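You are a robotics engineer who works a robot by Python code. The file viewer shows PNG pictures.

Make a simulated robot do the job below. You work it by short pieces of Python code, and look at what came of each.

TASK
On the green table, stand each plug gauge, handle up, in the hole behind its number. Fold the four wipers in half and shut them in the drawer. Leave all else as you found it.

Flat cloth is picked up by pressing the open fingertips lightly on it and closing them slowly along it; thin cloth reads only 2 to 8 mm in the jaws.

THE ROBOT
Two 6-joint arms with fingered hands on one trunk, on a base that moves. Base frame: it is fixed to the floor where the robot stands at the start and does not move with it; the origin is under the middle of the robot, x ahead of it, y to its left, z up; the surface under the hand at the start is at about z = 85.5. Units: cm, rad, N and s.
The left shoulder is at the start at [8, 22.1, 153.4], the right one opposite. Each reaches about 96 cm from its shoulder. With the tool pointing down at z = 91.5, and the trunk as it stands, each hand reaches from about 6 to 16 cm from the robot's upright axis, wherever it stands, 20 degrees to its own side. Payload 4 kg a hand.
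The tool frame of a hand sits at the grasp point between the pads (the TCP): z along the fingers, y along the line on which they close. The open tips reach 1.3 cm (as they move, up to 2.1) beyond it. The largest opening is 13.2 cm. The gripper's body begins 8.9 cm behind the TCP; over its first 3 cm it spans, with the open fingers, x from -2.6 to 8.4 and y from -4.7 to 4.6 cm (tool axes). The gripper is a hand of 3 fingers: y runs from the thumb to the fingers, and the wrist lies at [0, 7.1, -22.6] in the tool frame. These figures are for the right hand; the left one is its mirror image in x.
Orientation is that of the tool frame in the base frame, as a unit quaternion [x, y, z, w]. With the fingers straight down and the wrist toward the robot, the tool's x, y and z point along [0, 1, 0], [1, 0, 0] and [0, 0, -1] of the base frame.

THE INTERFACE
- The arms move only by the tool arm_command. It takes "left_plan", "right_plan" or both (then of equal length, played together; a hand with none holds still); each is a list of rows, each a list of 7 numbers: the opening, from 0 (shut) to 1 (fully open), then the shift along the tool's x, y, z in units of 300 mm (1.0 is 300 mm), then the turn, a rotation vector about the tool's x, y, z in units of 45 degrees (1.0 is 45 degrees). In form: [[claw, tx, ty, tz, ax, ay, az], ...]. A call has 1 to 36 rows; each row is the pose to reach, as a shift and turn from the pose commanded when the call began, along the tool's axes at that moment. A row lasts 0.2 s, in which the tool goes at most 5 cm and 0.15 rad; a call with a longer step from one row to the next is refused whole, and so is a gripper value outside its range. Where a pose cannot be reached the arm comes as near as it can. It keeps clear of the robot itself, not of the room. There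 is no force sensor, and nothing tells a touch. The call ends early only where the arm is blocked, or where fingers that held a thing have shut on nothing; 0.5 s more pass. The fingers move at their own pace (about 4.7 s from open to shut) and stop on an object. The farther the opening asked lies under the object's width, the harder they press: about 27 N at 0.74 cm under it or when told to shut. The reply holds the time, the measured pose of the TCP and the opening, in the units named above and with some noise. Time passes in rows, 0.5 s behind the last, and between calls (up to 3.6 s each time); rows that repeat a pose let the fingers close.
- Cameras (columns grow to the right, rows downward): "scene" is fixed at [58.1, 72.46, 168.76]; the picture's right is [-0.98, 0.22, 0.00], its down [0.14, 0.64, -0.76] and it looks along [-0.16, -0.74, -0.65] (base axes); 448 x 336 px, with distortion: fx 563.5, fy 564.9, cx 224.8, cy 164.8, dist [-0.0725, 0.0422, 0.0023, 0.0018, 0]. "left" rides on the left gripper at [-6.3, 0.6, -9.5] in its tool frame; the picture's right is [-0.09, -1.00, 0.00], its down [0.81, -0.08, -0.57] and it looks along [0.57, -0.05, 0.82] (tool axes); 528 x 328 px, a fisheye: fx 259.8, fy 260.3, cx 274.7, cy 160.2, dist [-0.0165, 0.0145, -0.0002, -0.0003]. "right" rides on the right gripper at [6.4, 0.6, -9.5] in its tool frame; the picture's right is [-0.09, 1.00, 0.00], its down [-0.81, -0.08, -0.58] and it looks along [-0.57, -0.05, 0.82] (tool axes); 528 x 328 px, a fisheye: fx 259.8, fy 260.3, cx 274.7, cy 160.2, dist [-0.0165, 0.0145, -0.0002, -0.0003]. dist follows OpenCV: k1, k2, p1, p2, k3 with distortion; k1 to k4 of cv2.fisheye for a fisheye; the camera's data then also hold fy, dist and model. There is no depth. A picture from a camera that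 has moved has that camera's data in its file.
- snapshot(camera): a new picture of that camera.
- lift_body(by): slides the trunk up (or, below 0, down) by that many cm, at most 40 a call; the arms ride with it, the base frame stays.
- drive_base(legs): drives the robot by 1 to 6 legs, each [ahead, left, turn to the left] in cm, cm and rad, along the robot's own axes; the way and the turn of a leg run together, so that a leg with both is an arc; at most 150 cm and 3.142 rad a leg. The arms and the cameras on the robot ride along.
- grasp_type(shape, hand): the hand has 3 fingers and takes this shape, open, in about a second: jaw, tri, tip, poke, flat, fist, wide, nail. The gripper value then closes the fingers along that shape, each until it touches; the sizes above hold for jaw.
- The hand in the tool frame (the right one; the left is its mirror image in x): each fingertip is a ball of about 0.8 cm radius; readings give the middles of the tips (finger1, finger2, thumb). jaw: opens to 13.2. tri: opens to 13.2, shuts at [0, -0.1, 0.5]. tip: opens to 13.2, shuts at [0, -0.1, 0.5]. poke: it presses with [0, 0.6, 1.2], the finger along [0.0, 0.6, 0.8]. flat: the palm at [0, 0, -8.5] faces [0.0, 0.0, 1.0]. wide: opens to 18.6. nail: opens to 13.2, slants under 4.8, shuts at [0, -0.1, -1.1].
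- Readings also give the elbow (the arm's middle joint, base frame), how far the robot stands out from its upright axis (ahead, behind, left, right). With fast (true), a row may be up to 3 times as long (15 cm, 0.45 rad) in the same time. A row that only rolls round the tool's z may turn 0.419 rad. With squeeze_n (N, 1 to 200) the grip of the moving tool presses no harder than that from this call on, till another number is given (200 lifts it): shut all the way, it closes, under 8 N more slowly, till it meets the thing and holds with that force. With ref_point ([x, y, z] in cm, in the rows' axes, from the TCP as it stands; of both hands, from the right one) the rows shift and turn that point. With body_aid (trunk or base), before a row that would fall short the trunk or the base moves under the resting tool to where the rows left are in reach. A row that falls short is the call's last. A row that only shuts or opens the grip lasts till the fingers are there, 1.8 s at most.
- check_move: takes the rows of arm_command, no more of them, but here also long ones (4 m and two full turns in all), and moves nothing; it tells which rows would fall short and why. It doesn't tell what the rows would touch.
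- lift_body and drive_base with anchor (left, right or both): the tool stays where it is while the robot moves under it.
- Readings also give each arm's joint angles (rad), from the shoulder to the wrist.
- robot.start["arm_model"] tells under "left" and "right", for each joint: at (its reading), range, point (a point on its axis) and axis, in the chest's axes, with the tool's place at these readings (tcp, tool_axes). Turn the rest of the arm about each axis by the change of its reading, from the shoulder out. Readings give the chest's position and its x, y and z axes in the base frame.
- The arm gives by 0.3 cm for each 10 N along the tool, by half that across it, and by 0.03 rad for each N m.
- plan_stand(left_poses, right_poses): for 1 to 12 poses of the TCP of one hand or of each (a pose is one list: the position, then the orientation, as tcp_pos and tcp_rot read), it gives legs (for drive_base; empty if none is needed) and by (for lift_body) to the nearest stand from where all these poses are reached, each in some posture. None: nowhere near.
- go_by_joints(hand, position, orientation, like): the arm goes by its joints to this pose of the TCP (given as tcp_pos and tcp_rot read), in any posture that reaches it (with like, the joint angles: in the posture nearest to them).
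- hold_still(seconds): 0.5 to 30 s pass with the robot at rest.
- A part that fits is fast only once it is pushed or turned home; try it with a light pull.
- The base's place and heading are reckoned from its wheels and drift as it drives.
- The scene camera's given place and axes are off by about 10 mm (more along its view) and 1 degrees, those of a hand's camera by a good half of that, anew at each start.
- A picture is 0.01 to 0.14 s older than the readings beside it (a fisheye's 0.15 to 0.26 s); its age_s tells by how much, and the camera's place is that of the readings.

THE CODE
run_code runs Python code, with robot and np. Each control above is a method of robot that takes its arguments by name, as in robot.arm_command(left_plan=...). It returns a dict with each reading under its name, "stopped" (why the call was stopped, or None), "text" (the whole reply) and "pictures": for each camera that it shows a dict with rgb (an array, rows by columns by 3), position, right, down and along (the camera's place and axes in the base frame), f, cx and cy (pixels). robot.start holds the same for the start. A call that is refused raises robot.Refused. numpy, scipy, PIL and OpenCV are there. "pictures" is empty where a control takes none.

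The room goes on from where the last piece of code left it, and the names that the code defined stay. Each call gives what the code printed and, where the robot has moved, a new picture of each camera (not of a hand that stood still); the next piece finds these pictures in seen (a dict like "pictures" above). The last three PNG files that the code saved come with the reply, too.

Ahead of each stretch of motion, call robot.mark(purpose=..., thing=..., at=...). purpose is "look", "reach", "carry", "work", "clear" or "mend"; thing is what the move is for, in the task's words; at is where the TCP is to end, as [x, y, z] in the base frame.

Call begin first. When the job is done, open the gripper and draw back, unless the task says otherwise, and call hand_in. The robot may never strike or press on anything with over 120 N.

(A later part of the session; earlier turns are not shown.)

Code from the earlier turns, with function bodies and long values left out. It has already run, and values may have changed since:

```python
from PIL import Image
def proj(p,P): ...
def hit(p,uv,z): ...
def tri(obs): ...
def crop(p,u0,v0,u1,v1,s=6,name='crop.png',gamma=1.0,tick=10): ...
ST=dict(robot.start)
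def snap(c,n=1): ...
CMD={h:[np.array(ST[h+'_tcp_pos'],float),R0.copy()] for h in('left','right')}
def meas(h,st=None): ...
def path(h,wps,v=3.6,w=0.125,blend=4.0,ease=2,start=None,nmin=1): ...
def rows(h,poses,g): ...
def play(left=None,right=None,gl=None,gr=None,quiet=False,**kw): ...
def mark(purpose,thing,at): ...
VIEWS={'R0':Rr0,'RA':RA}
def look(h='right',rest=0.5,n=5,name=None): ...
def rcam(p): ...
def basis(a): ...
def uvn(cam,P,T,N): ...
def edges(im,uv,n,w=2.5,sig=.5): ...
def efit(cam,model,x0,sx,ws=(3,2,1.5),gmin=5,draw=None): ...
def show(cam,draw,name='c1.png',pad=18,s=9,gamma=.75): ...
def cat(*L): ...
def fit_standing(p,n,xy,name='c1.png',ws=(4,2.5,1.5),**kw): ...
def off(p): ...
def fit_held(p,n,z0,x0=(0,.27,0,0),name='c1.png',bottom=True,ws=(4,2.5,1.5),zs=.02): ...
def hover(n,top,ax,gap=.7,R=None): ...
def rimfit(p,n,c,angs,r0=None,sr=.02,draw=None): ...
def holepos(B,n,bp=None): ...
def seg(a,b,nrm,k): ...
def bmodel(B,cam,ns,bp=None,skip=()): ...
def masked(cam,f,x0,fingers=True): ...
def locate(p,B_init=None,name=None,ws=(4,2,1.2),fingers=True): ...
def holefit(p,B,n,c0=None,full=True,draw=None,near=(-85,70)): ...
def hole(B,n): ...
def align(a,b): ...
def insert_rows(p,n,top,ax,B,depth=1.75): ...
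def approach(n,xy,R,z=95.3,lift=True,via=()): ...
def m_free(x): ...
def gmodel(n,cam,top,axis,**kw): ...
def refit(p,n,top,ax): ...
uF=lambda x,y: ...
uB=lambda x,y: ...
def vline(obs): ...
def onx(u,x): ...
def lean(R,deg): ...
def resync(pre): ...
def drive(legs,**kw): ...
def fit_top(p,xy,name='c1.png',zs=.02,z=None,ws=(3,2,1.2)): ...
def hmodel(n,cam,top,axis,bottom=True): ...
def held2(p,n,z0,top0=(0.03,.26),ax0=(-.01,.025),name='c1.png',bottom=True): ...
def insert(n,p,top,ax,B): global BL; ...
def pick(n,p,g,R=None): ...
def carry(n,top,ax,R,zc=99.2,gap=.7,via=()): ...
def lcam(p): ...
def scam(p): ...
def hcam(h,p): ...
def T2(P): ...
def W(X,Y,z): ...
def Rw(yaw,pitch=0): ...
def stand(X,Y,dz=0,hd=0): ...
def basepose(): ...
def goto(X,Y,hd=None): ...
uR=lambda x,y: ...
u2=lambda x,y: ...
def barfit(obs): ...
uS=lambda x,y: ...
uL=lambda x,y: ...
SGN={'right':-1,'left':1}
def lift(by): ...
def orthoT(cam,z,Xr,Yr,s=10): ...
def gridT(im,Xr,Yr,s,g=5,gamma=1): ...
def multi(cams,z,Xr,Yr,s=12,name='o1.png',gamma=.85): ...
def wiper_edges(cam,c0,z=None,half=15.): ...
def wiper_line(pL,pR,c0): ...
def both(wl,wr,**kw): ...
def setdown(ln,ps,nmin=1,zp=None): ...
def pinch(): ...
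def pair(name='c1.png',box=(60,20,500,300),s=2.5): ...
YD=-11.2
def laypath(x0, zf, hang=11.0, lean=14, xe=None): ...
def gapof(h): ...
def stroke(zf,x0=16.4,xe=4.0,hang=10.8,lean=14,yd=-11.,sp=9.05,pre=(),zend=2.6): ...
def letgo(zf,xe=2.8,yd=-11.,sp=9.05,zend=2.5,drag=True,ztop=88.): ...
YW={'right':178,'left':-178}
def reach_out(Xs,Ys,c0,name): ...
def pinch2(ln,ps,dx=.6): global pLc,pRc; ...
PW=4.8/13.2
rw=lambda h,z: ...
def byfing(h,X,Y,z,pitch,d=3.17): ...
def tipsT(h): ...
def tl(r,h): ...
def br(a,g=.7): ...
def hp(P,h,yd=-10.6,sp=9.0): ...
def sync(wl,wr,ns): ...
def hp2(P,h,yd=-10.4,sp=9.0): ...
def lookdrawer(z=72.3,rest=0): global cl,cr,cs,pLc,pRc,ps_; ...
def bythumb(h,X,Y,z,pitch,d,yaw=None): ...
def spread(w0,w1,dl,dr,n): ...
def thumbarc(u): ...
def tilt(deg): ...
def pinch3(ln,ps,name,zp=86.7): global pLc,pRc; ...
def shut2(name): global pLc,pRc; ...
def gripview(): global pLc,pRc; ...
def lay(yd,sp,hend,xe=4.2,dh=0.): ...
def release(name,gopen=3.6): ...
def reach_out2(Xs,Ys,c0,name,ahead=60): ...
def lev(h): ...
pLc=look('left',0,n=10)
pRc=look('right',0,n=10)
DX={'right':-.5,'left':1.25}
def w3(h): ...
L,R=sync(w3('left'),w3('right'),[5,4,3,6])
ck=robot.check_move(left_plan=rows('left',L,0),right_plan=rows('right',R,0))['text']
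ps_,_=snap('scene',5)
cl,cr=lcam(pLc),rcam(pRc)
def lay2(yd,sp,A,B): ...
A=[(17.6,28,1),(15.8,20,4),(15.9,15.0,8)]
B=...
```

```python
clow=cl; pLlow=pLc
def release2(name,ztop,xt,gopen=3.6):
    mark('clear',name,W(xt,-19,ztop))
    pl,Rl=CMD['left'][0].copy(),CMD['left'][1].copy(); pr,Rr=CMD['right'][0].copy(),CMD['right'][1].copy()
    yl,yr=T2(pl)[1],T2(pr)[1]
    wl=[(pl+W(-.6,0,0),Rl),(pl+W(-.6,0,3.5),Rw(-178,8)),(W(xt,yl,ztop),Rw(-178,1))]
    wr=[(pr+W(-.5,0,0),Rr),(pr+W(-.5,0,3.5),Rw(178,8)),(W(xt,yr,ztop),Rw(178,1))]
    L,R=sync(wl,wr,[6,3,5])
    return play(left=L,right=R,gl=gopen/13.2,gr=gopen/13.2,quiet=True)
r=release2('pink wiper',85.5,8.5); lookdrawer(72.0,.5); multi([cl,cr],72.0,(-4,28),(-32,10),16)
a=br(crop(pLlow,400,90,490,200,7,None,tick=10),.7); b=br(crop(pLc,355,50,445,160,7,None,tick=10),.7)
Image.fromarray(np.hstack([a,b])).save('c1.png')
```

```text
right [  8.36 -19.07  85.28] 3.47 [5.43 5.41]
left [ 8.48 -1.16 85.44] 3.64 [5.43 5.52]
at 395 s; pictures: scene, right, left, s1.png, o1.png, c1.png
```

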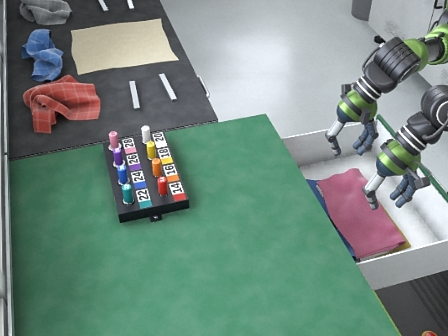

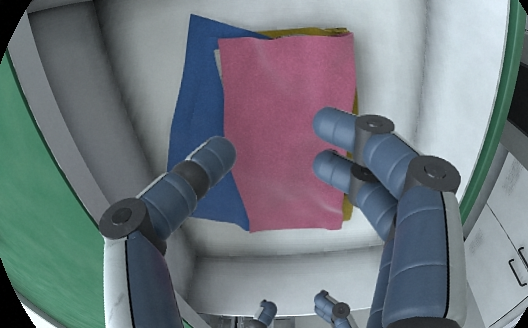

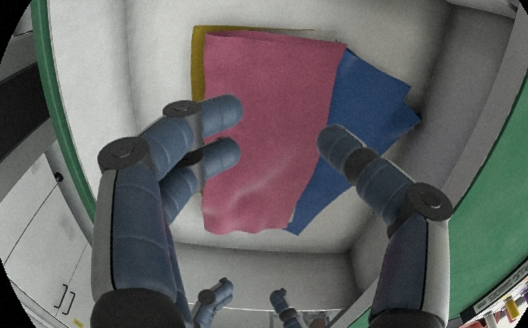

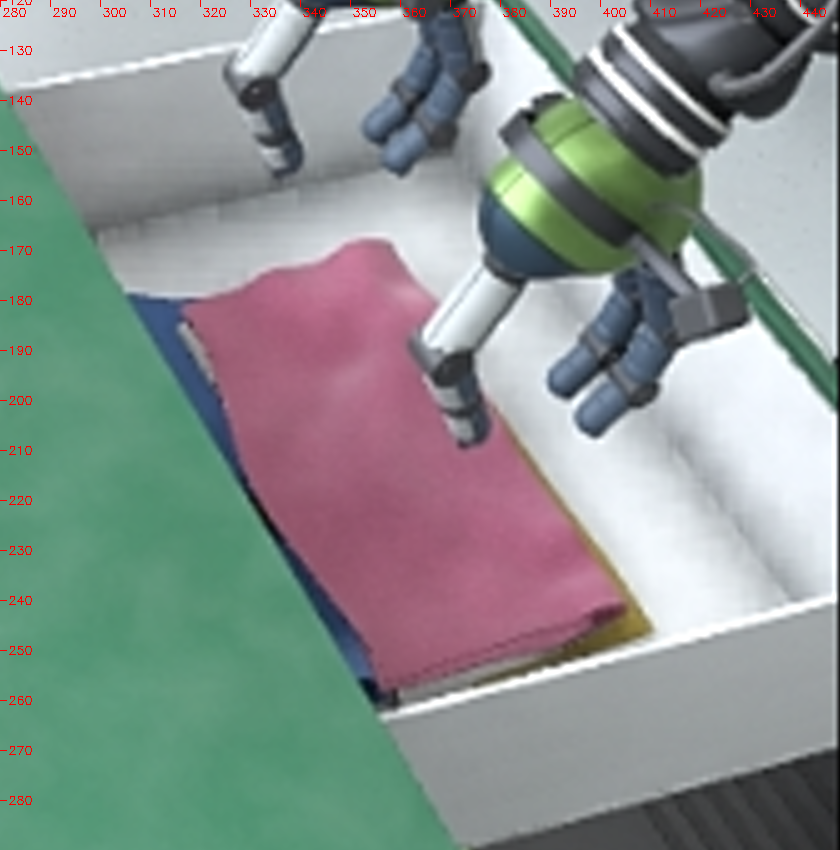

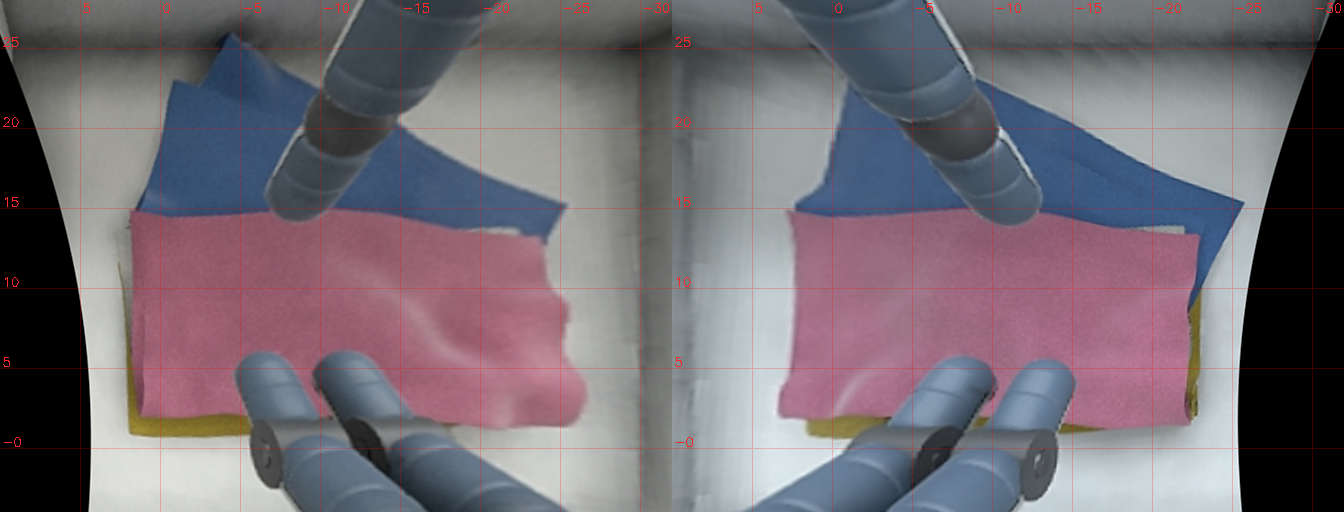

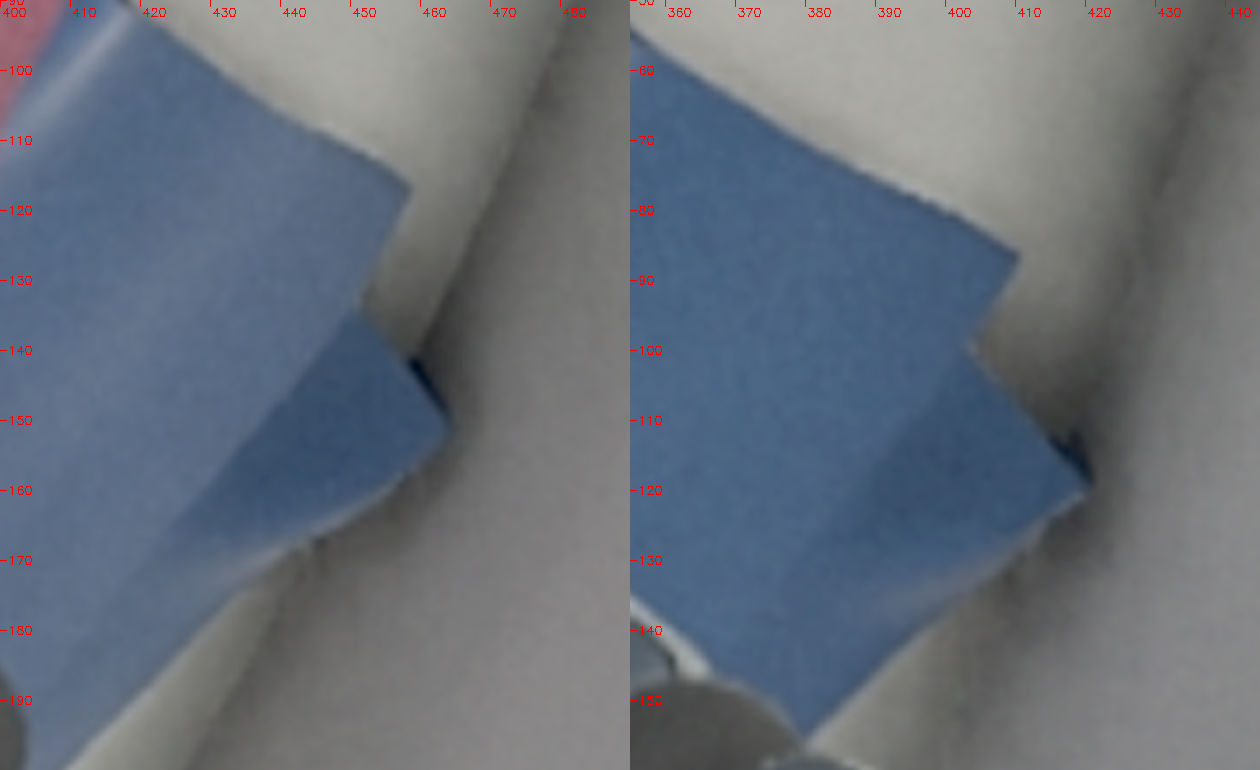

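```python
for nm,o in[('top corner',[(clow,(458.7,116.7)),(cl,(410.3,86.5))]),('bottom tip',[(clow,(464.5,151)),(cl,(421,120))]),('dark tip',[(clow,(459.5,141)),(cl,(418.8,111.5))]),('cross',[(clow,(451,134)),(cl,(403.5,99.5))])]:
    t=tri(o); print(nm,T2(t[0]),np.round(t[1],1).tolist())
print(T2(hit(cl,(410.3,86.5),71.8)),T2(hit(cl,(418.8,111.5),71.8)))
pRc=look('right',0,n=10); Image.fromarray(br(crop(pRc,160,0,300,80,8,None,tick=10),.7)).save('c1.png')
```

```text
top corner [23.17 -0.91 71.7 ] [[-0.0, 0.1], [0.0, -0.1]]
bottom tip [25.4  -4.05 72.79] [[-0.1, 0.1], [0.1, -0.1]]
dark tip [25.55 -3.6  71.6 ] [[0.1, -0.3], [-0.1, 0.2]]
cross [22.62 -2.51 72.07] [[0.4, -0.7], [-0.3, 0.6]]
[23.1  -0.89 71.8 ] [25.4 -3.5 71.8]
at 395 s; pictures: c1.png
```

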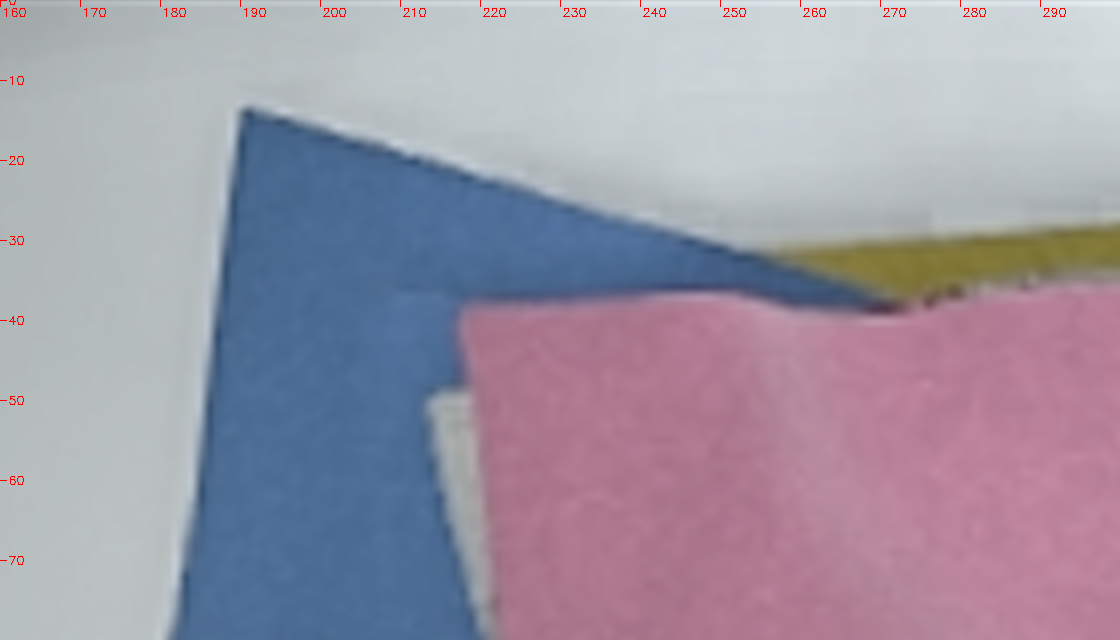

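```python
ims=[]
for k in('Rd0','Rd1','Rd2'):
    c=rcam(VIEWS[k]); print(k,T2(np.array(VIEWS[k]['position'])))
    ims.append(VIEWS[k]['rgb'])
Image.fromarray(np.hstack(ims)).save('c1.png')
for k in('Rd0','Rd1'):
    c=rcam(VIEWS[k]); multi([c],77.4,(12,28),(-36,12),16,name=k+'.png')
print(T2(np.r_[basepose()[0],0]),basepose()[1],ST['right_joint angles'])
for yaw,pit in[(178,50),(178,60),(150,55),(90,60)]:
    wp=[(W(5,-20,89),Rw(178,6)),(W(-10,-23.5,90),Rw((178+yaw)/2,pit*.6)),(W(-12,-24,78),Rw(yaw,pit)),(W(22,-24,77),Rw(yaw,pit))]
    P=path('right',wp,v=3.5,w=.13,blend=4,ease=2)
    print(yaw,pit,len(P),robot.check_move(right_plan=rows('right',P[:36],0))['text'][:400])
```

```text
Rd0 [  1.94 -12.01 106.55]
Rd1 [ 5.73 -4.93 86.01]
Rd2 [-9.73 -4.94 82.02]
[-31.85 -11.05   0.  ] 6.136459654743214 [-0.513, -0.26, 0.0, 2.1, -0.379, -1.218, -2.564]
178 50 22 right hand would fall short: row 8, 9, 10, 11, 12, 13 (row 8: joint 1 at its end (1 is at the shoulder); short by 2.3 cm and 0.087 rad; another posture of the arm reaches the last pose; with body_aid the robot looks for a place from which the rows are in reach)
right fingertips at the last pose, as now bent (base frame): [[22.8, -22.9, 74.5], [22.7, -20.5, 74.5], [26.1, -21.6, 78.6]]
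178 60 22 right hand would fall short: row 7, 8, 9, 10, 11, 12, 13 (row 7: joint 1 at its end (1 is at the shoulder); short by 0.8 cm and 0.035 rad; another posture of the arm reaches the last pose; with body_aid the robot looks for a place from which the rows are in reach)
right fingertips at the last pose, as now bent (base frame): [[23.3, -22.9, 74.3], [23.1, -20.5, 74.3], [25.7, -21.6, 79.0]]
150 55 22 right hand would fall short: row 8, 9, 10, 11, 12, 13 (row 8: joint 1, 5 at its end (1 is at the shoulder); short by 2.4 cm and 0.122 rad; another posture of the arm reaches the last pose; with body_aid the robot looks for a place from which the rows are in reach)
right fingertips at the last pose, as now bent (base frame): [[22.8, -21.6, 74.2], [23.3, -19.4, 75.2], [25.8, -22.9, 78.5]]
90 60 27 right hand would fall short: row 9, 10, 11, 12, 13, 14, 15, 16, 17, 18, 19 (row 9: joint 5 at its end (1 is at the shoulder); short by 1.4 cm and 0.087 rad; another posture of the arm reaches the last pose; with body_aid the robot looks for a place from which the rows are in reach)
right fingertips at the last pose, as now bent (base frame): [[23.6, -19.1, 75.5], [24.8, -19.0, 77.6], [24.6, -24.4,
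at 395 s; pictures: scene, c1.png, Rd0.png, Rd1.png
```

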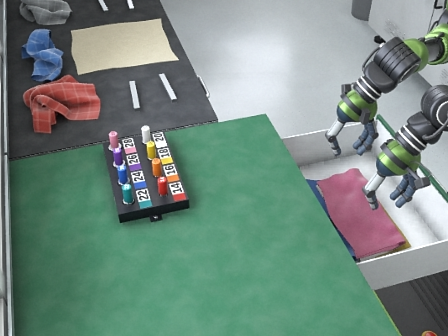

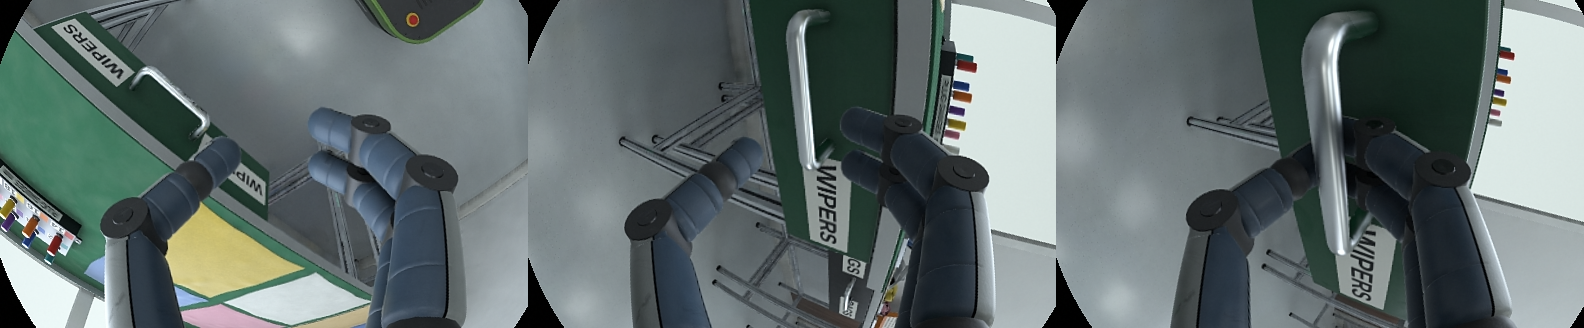

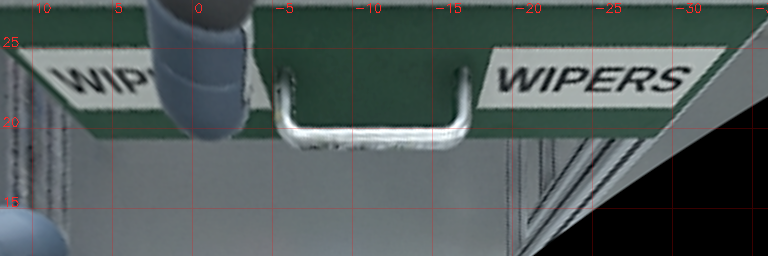

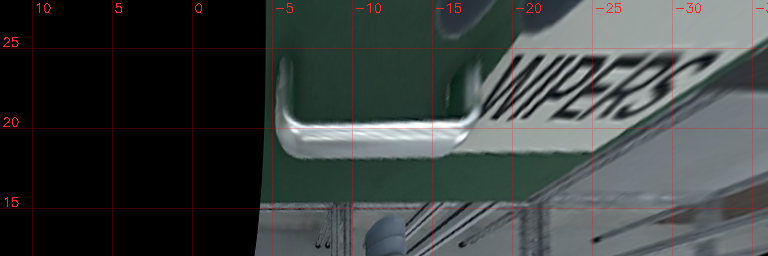

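```python
mark('reach','drawer',W(-9,-23,77.5))
wr=[(W(7,-20,89),Rw(178,12)),(W(3.5,-23,91),Rw(178,45))]
wl=[(W(8,0,91),Rw(-178,3)),(W(6,8,102),Rw(-170,10))]
L,R=both(wl,wr,v=2.5,w=.12,blend=3,ease=2)
ck=robot.check_move(left_plan=rows('left',L,PW),right_plan=rows('right',R,0))['text']; print(len(L),ck)
if 'short' not in ck:
    r=play(left=L,right=R,gl=.6,gr=.1,quiet=True)
    if not r['stopped']:
        r=goto(-48,-11.0)
        pRc=look('right',0); cr=rcam(pRc); multi([cr],83.,(-16,28),(-40,12),14)
        print(T2(meas('right')[0]),ST['right_fingertips'],ST['right_width'])
```

```text
10 left hand would fall short: row 8, 9, 10 (row 8: joint 3 at its end (1 is at the shoulder); short by 0.4 cm and 0.0 rad; the last pose is in reach with the trunk moved by 5.0 cm; with body_aid the robot looks for a place from which the rows are in reach)
left fingertips at the last pose, as now bent (base frame): [[2.4, 9.1, 100.9], [3.1, 6.8, 101.0], [7.7, 9.4, 102.0]]
right fingertips at the last pose, as now bent (base frame): [[4.1, -23.8, 88.5], [3.9, -21.4, 88.6], [7.7, -22.4, 92.4]]
at 395 s; pictures: scene
```

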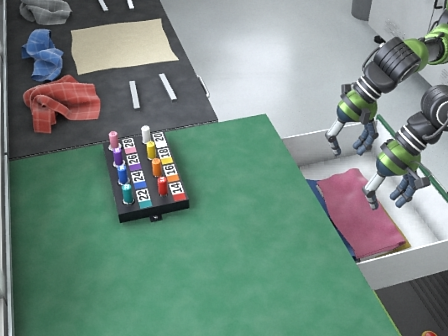

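```python
wl=[(W(8.5,0,90),Rw(-178,3)),(W(10,5,95),Rw(-174,10))]
L,R=both(wl,wr,v=2.5,w=.12,blend=3,ease=2)
ck=robot.check_move(left_plan=rows('left',L,PW),right_plan=rows('right',R,0))['text']; print(len(L),ck)
if 'short' not in ck:
    r=play(left=L,right=R,gl=.6,gr=.1,quiet=True)
    if not r['stopped']:
        r=goto(-48,-11.0)
        pRc=look('right',0); cr=rcam(pRc); multi([cr],83.,(-16,28),(-40,12),14)
        print(T2(meas('right')[0]),ST['right_fingertips'],ST['right_width'])
```

```text
9 every row is in reach
left fingertips at the last pose, as now bent (base frame): [[6.7, 6.7, 93.9], [7.2, 4.3, 94.0], [12.1, 6.6, 95.0]]
right fingertips at the last pose, as now bent (base frame): [[4.1, -23.8, 88.5], [3.9, -21.4, 88.6], [7.7, -22.4, 92.4]]
leg [-16.07   0.2 ] -0.7238843560430022
left [-6.56  3.99 94.96] dcmd [-0.05  0.04 -0.09] rot [-0.28 -0.17 -0.04] w 7.9 q [-0.291, -0.307, 0.0, 2.384, -0.29, -1.25, -2.779]
right [-10.75 -24.5   90.81] dcmd [-0.15  0.04 -0.21] rot [ 0.25 -0.24 -0.05] w 1.26 q [-1.042, -0.717, 0.0, 2.192, -1.527, -1.072, -1.478]
t 399.7 chest [-46.79, -15.65, 139.51] base [-46.53, -15.32, 0.097] out [48.0, 29.0, 31.0, 49.0]
[-13.01 -23.38  90.81] [[1.2, 1.54, 0.52], [-1.22, 1.49, 0.52], [0.02, -1.58, 0.42]] 1.26
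at 400 s; pictures: scene, right, left, o1.png
```

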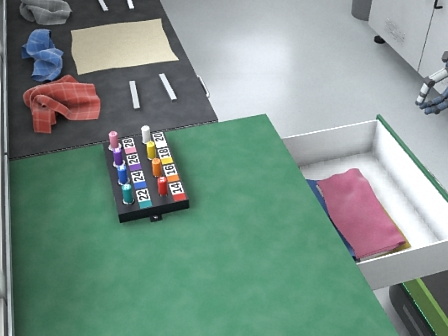

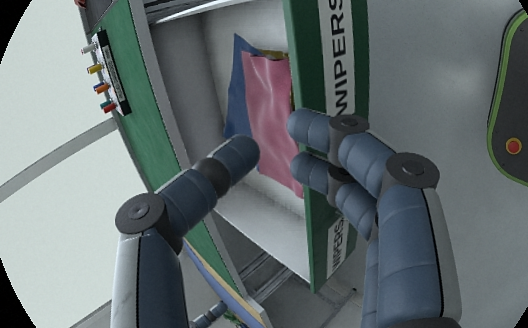

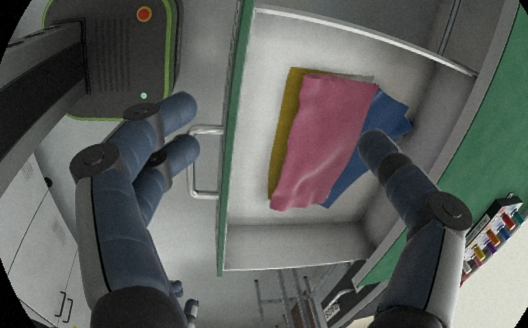

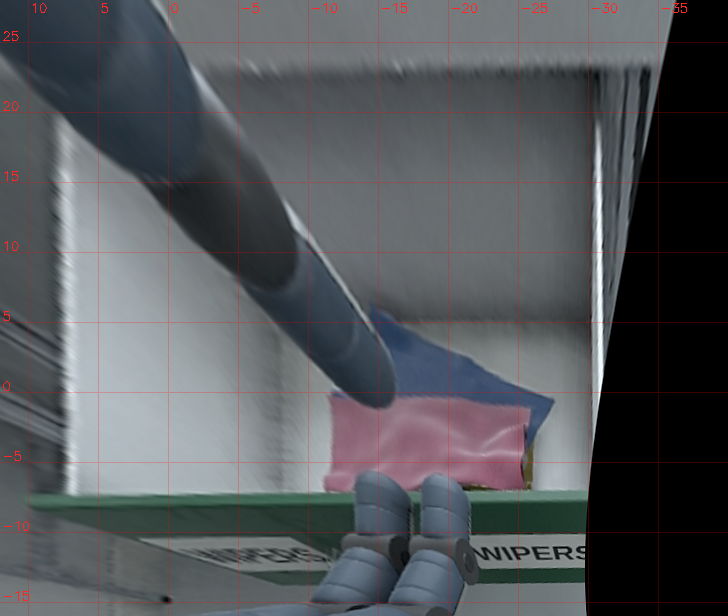

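```python
pLc=look('left',0); cl=lcam(pLc); multi([cl],83.,(-14,26),(-34,12),20)
print(T2(np.array(pLc['position'])))
for pit in(55,65,75):
    wp=[(W(-13.5,-23.5,80),Rw(178,pit)),(W(-11,-23.5,77.5),Rw(178,pit)),(W(22,-23.5,77.5),Rw(178,pit))]
    P=path('right',wp,v=2.5,w=.1,blend=2,ease=2)
    print(pit,len(P),robot.check_move(right_plan=rows('right',P[:36],0))['text'][:400])
```

```text
[ -8.99  10.92 104.02]
55 22 every row is in reach
right fingertips at the last pose, as now bent (base frame): [[23.8, -22.4, 75.8], [23.6, -20.0, 75.9], [25.4, -21.2, 78.4]]
65 22 every row is in reach
right fingertips at the last pose, as now bent (base frame): [[24.0, -22.4, 75.7], [23.8, -20.0, 75.8], [25.2, -21.2, 78.6]]
75 22 right hand would fall short: row 20, 21, 22 (row 20: joint 4 at its end (1 is at the shoulder); short by 2.4 cm and 0.0 rad; the last pose is in reach with the trunk moved by -10.0 cm; with body_aid the robot looks for a place from which the rows are in reach)
right fingertips at the last pose, as now bent (base frame): [[24.3, -22.4, 75.7], [24.1, -20.0, 75.8], [24.9, -21.2, 78.8]]
at 400 s; pictures: scene, o1.png
```

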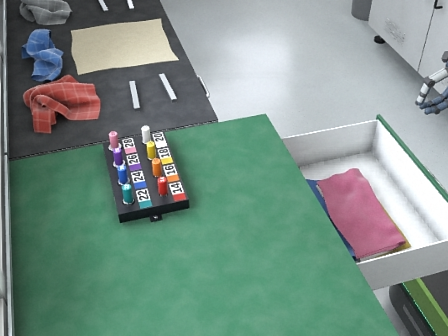

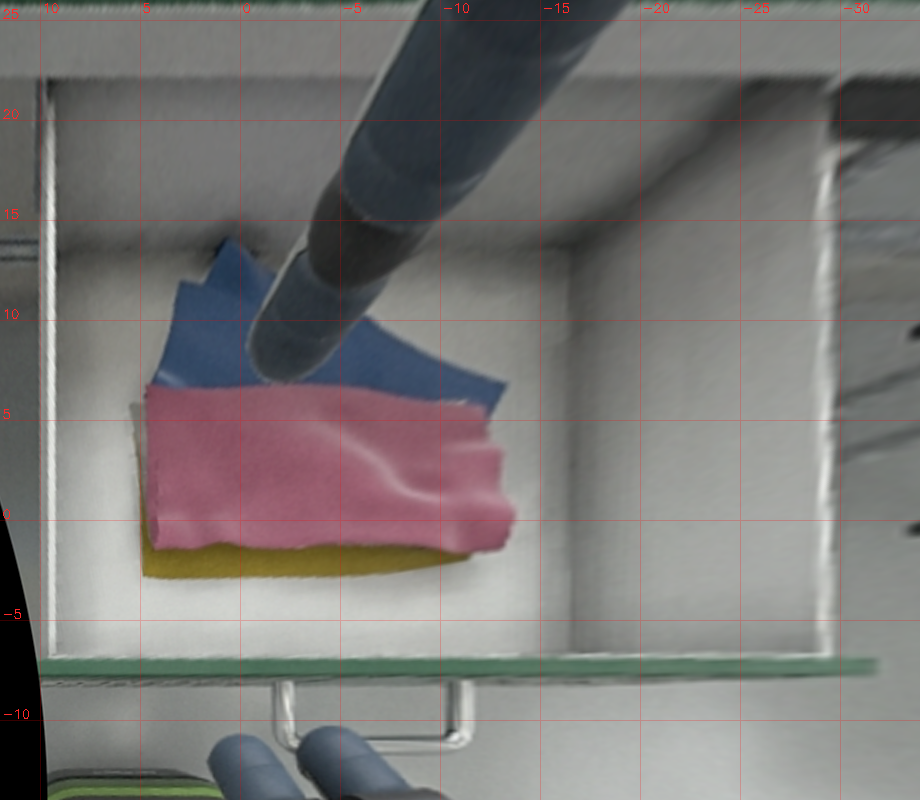

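```python
Rp=Rw(178,62)
A_=path('right',[(W(-13.3,-23.4,80.5),Rw(178,60)),(W(-11.5,-23.4,77.5),Rp),(W(-10,-23.4,77.5),Rp)],v=2.,w=.1,blend=2,ease=1.5)
xs=np.r_[-9.4,-8.7,-7.8,-6.6,-5.1,np.arange(-3.2,15.9,2.1),17.4,18.6,19.4,19.9,20.2,20.4]
P=A_+[(W(x,-23.4,77.5),Rp) for x in xs]
print(len(A_),len(P),robot.check_move(right_plan=rows('right',P,0))['text'][:200])
r=play(right=A_,gr=0,quiet=True); OR=meas('right')[0]-CMD['right'][0]; print(OR,ST['right_width'],tipsT('right').tolist())
if not r['stopped']:
    mark('work','drawer',W(20.9,-23.4,77.5))
    r=play(right=P[len(A_):],gr=0,quiet=True)
    print('give',T2(meas('right')[0]-CMD['right'][0]-OR),tipsT('right').tolist(),ST['right_fingertips'])
    pLc=look('left',0); pRc=look('right',0); pair(box=(0,0,528,328),s=2)
```

```text
10 31 every row is in reach
right fingertips at the last pose, as now bent (base frame): [[22.3, -22.5, 75.8], [22.2, -20.1, 75.8], [23.6, -21.3, 78.6]]
[-0.02  0.09 -0.22] 0.0 [[-9.82, -24.51, 76.63], [-9.74, -22.11, 76.69], [-9.6, -23.33, 77.44]]
give [ 0.09 -0.01  0.03] [[20.82, -24.53, 76.79], [20.63, -22.05, 76.89], [20.61, -23.32, 77.34]] [[1.23, 0.25, 0.55], [-1.25, 0.34, 0.34], [0.0, -0.09, 0.11]]
at 407 s; pictures: scene, right, c1.png
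```

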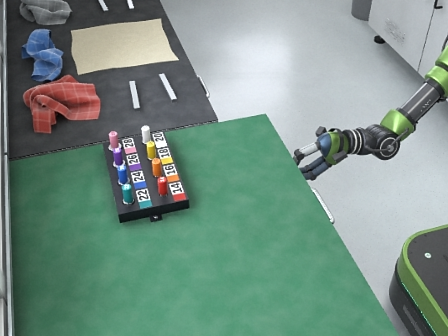

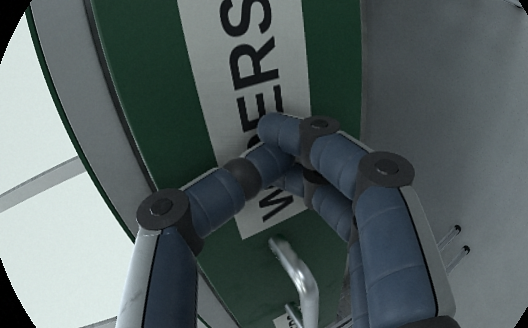

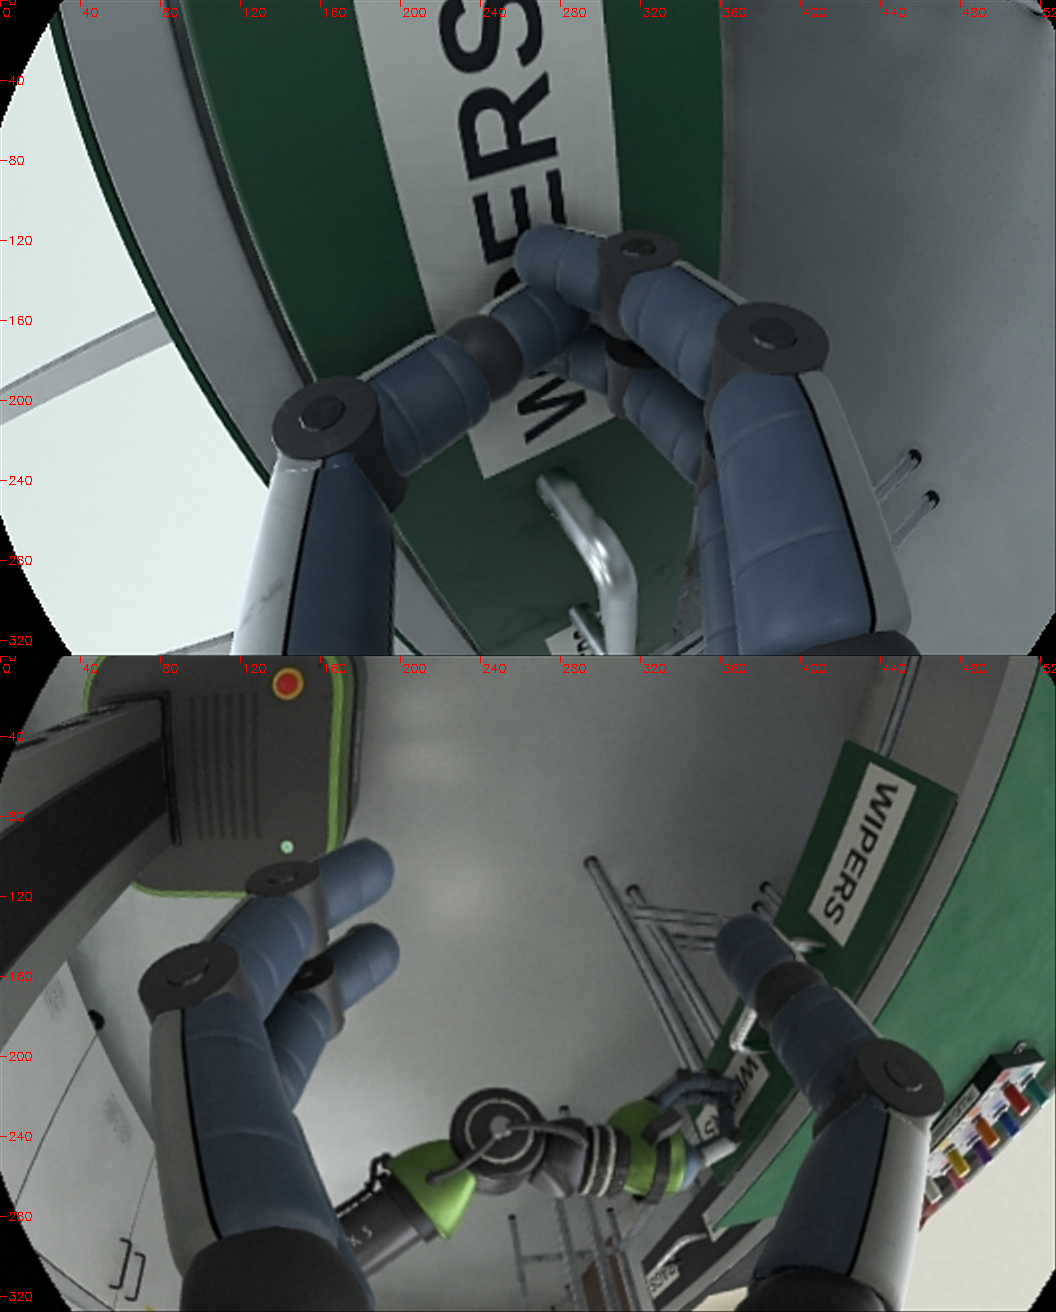

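```python
ps_,_=snap('scene',8); p0=dict(robot.start['pictures']['scene']); pS=VIEWS['S']
Image.fromarray(np.hstack([crop(pS,295,170,355,240,10,None,tick=10),crop(ps_,295,170,355,240,10,None,tick=10)])).save('c1.png')
cs=scam(ps_); print(proj(cs,W(19.2,-11,77.4)),proj(cs,W(20.2,-11,77.4)))
```

```text
[316.44 208.41] [312.37 209.35]
at 407 s; pictures: c1.png
```

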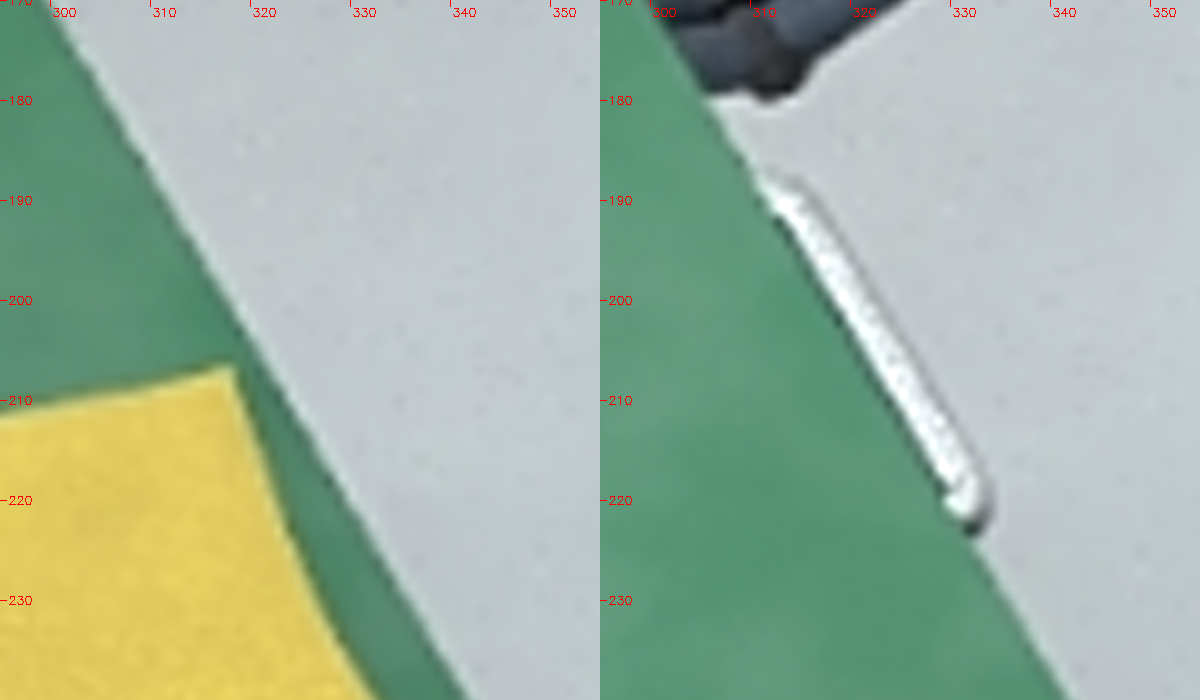

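```python
x=20.4; g0=T2(meas('right')[0]-CMD['right'][0]-OR)[0]
for step in(1.3,.55,.45,.4):
    n=3 if step>1 else 2
    r=play(right=[(W(x+step*(k+1)/n,-23.4,77.5),Rp) for k in range(n)],gr=0,quiet=True); x+=step
    g=T2(meas('right')[0]-CMD['right'][0]-OR); print(x,'give',g,tipsT('right')[:,0],ST['right_fingertips'])
    if r['stopped'] or g[0]<g0-.2: break
ps_,_=snap('scene',8); pRc=look('right',0)
Image.fromarray(np.hstack([crop(pS,295,170,355,240,10,None,tick=10),crop(ps_,295,170,355,240,10,None,tick=10)])).save('c1.png')
```

```text
21.7 give [-0.03  0.01  0.04] [21.97 21.95 21.56] [[1.19, 0.12, 0.43], [-1.19, 0.17, 0.4], [0.04, 0.11, -0.05]]
22.25 give [-0.48  0.03 -0.16] [21.89 21.93 21.63] [[1.2, 0.18, 0.26], [-1.21, 0.27, 0.32], [-0.04, 0.12, -0.09]]
at 409 s; pictures: scene, right, c1.png
```

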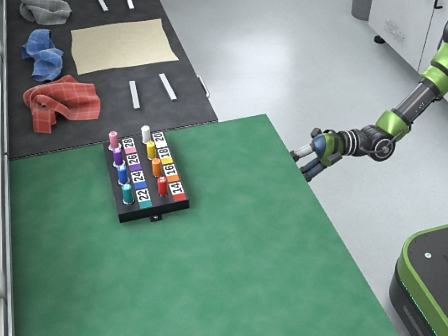

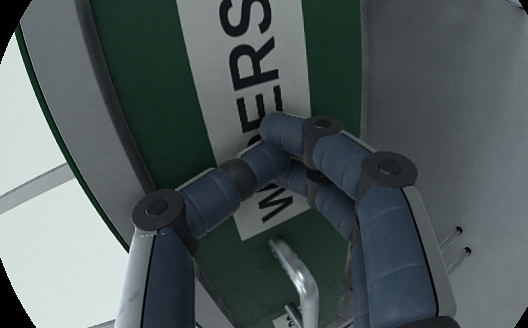

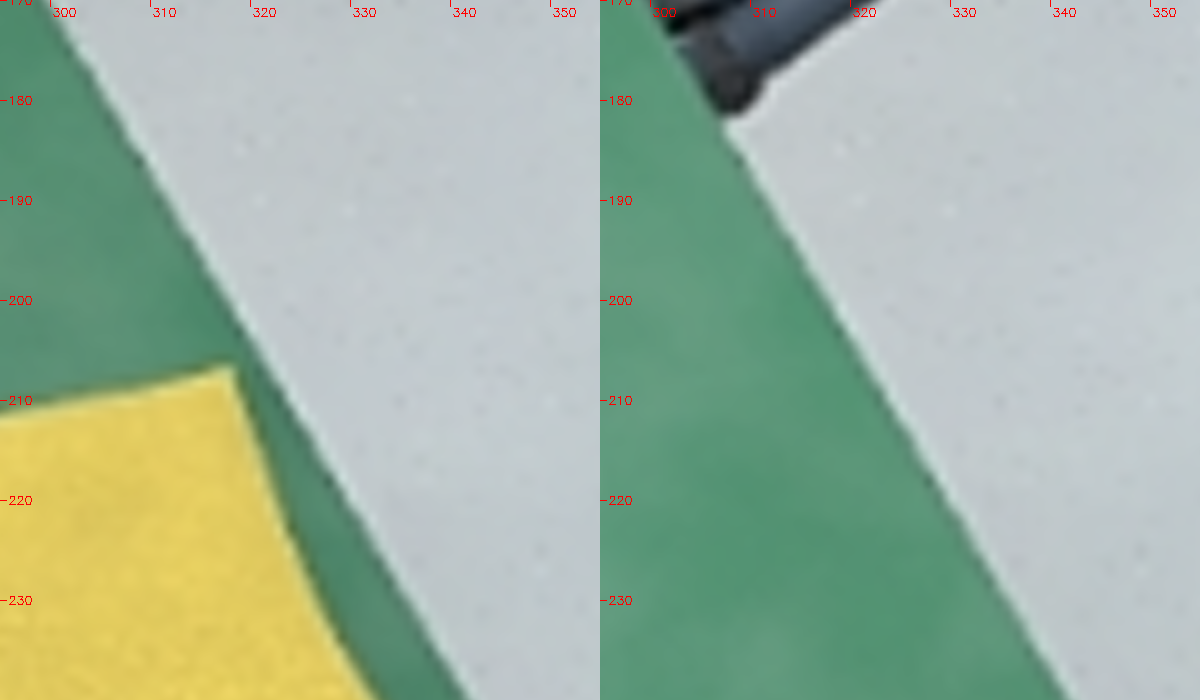

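```python
mark('clear','drawer',W(2,-24,90))
P=path('right',[(W(13,-23.4,77.8),Rp),(W(2,-24,90),Rw(178,50))],v=2.2,w=.1,blend=4,ease=2)
ck=robot.check_move(right_plan=rows('right',P,.6))['text']; print(len(P),ck[:100])
r=play(right=P,gr=[0,0,0,.6])
pRc=look('right',.5); pLc=look('left',0); pair(box=(0,0,528,328),s=2)
ps_,_=snap('scene',8)
Image.fromarray(np.hstack([crop(p0,0,0,448,336,2,None,tick=50),crop(ps_,0,0,448,336,2,None,tick=50)])).save('s1.png')
crop(ps_,90,110,210,230,8,'s2.png')
```

```text
14 every row is in reach
right fingertips at the last pose, as now bent (base frame): [[4.4, -24.8, 89.
left [-6.41  4.05 94.89] dcmd [ 0.1   0.1  -0.16] rot [-0.37 -0.1  -0.05] w 7.9 q [-0.291, -0.307, 0.0, 2.384, -0.29, -1.25, -2.779]
right [  4.26 -23.64  89.78] dcmd [ 0.01  0.06 -0.22] rot [ 0.21 -0.04 -0.01] w 7.94 q [-0.44, -0.422, 0.0, 1.962, -1.639, -0.468, -1.466]
t 412.6 chest [-46.59, -15.57, 139.51] base [-46.52, -15.32, 0.098] out [55.0, 29.0, 31.0, 34.0]
at 413 s; pictures: scene, right, c1.png, s1.png, s2.png
```

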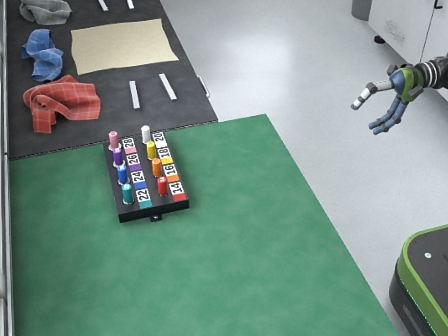

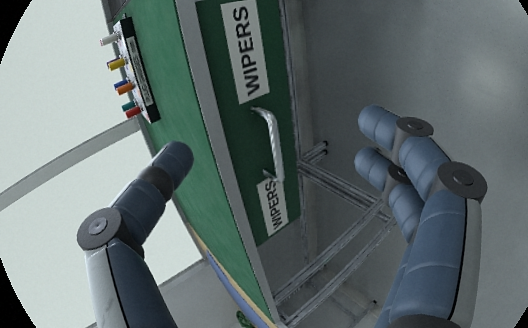

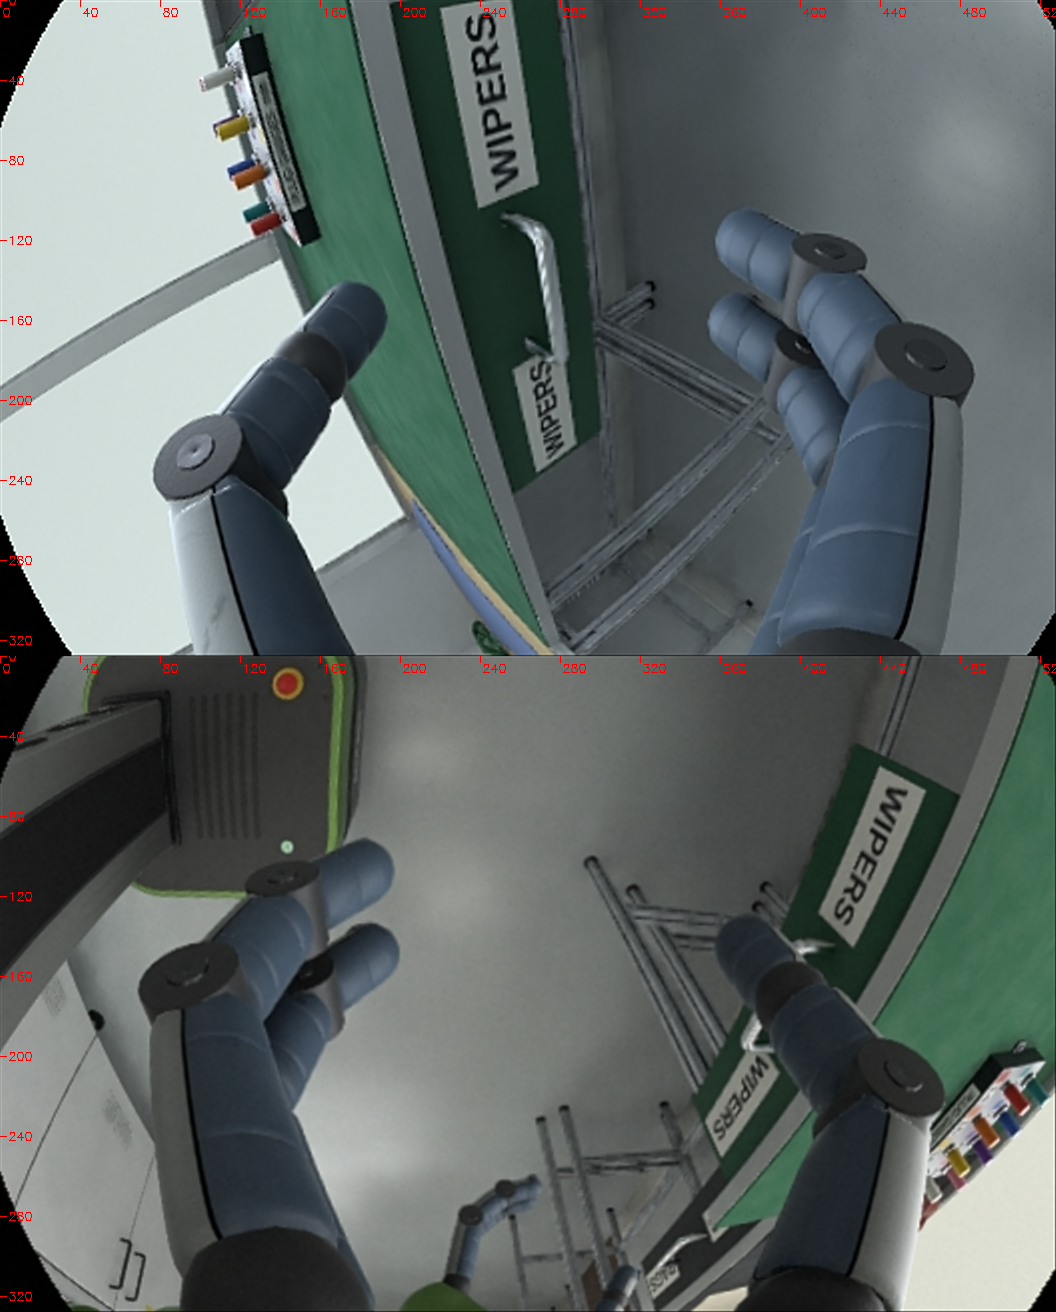

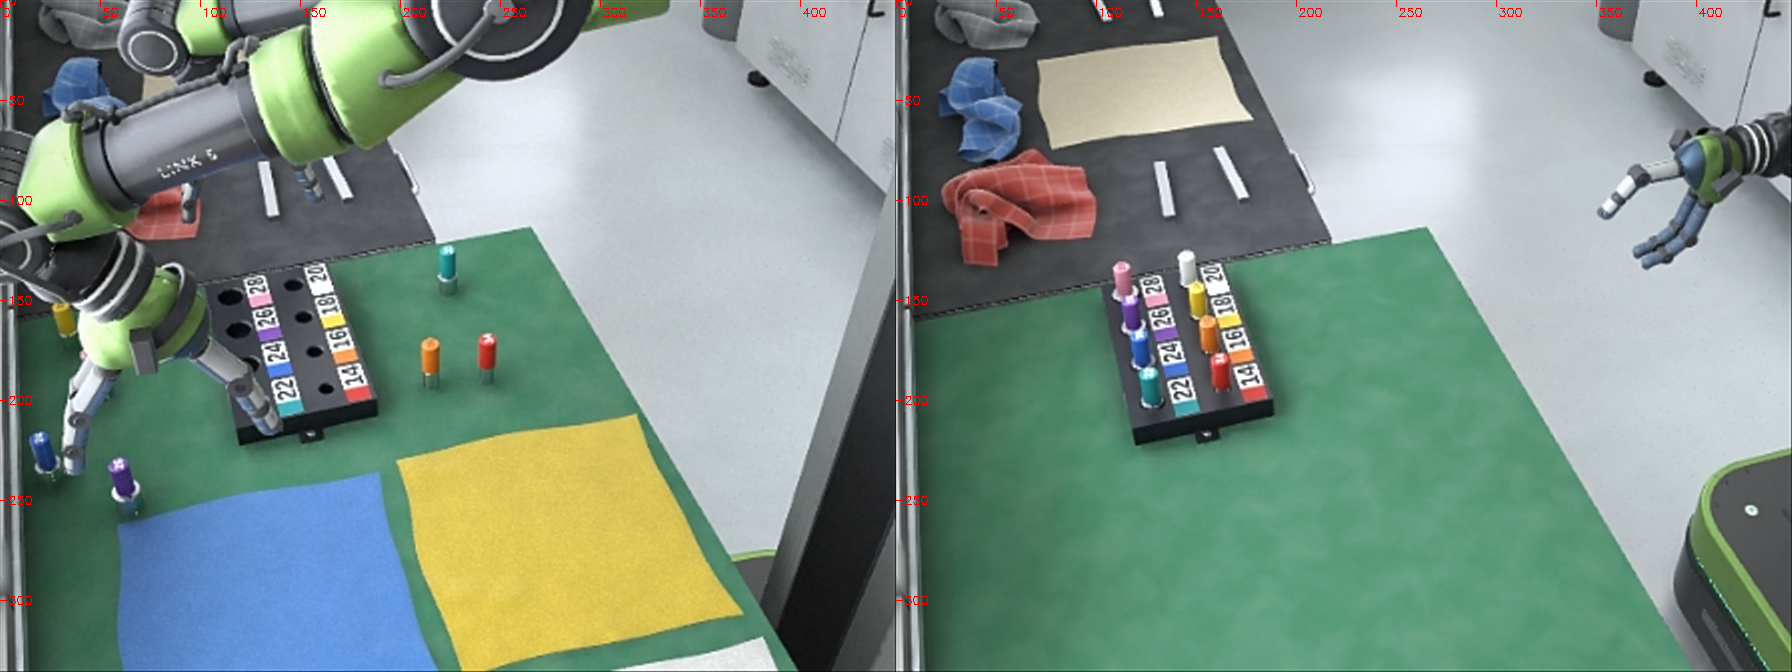

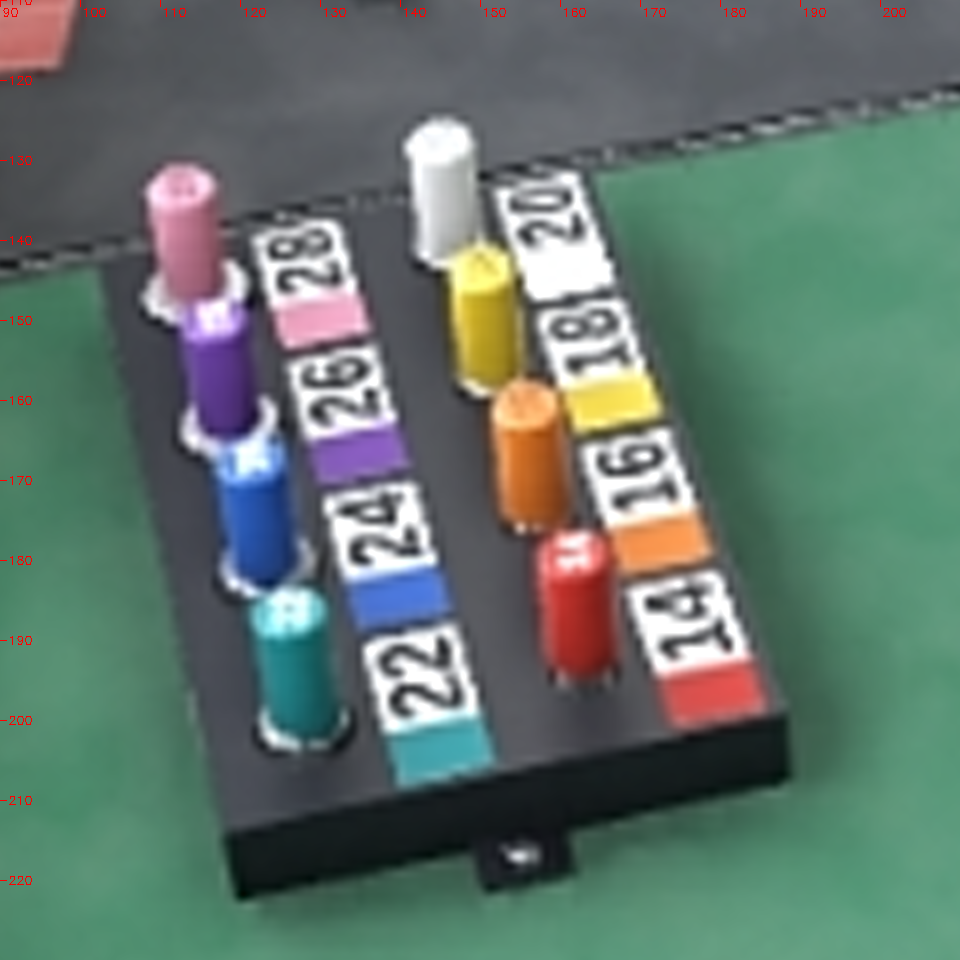

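Request:
hand_in()

```text
Handed in.
```

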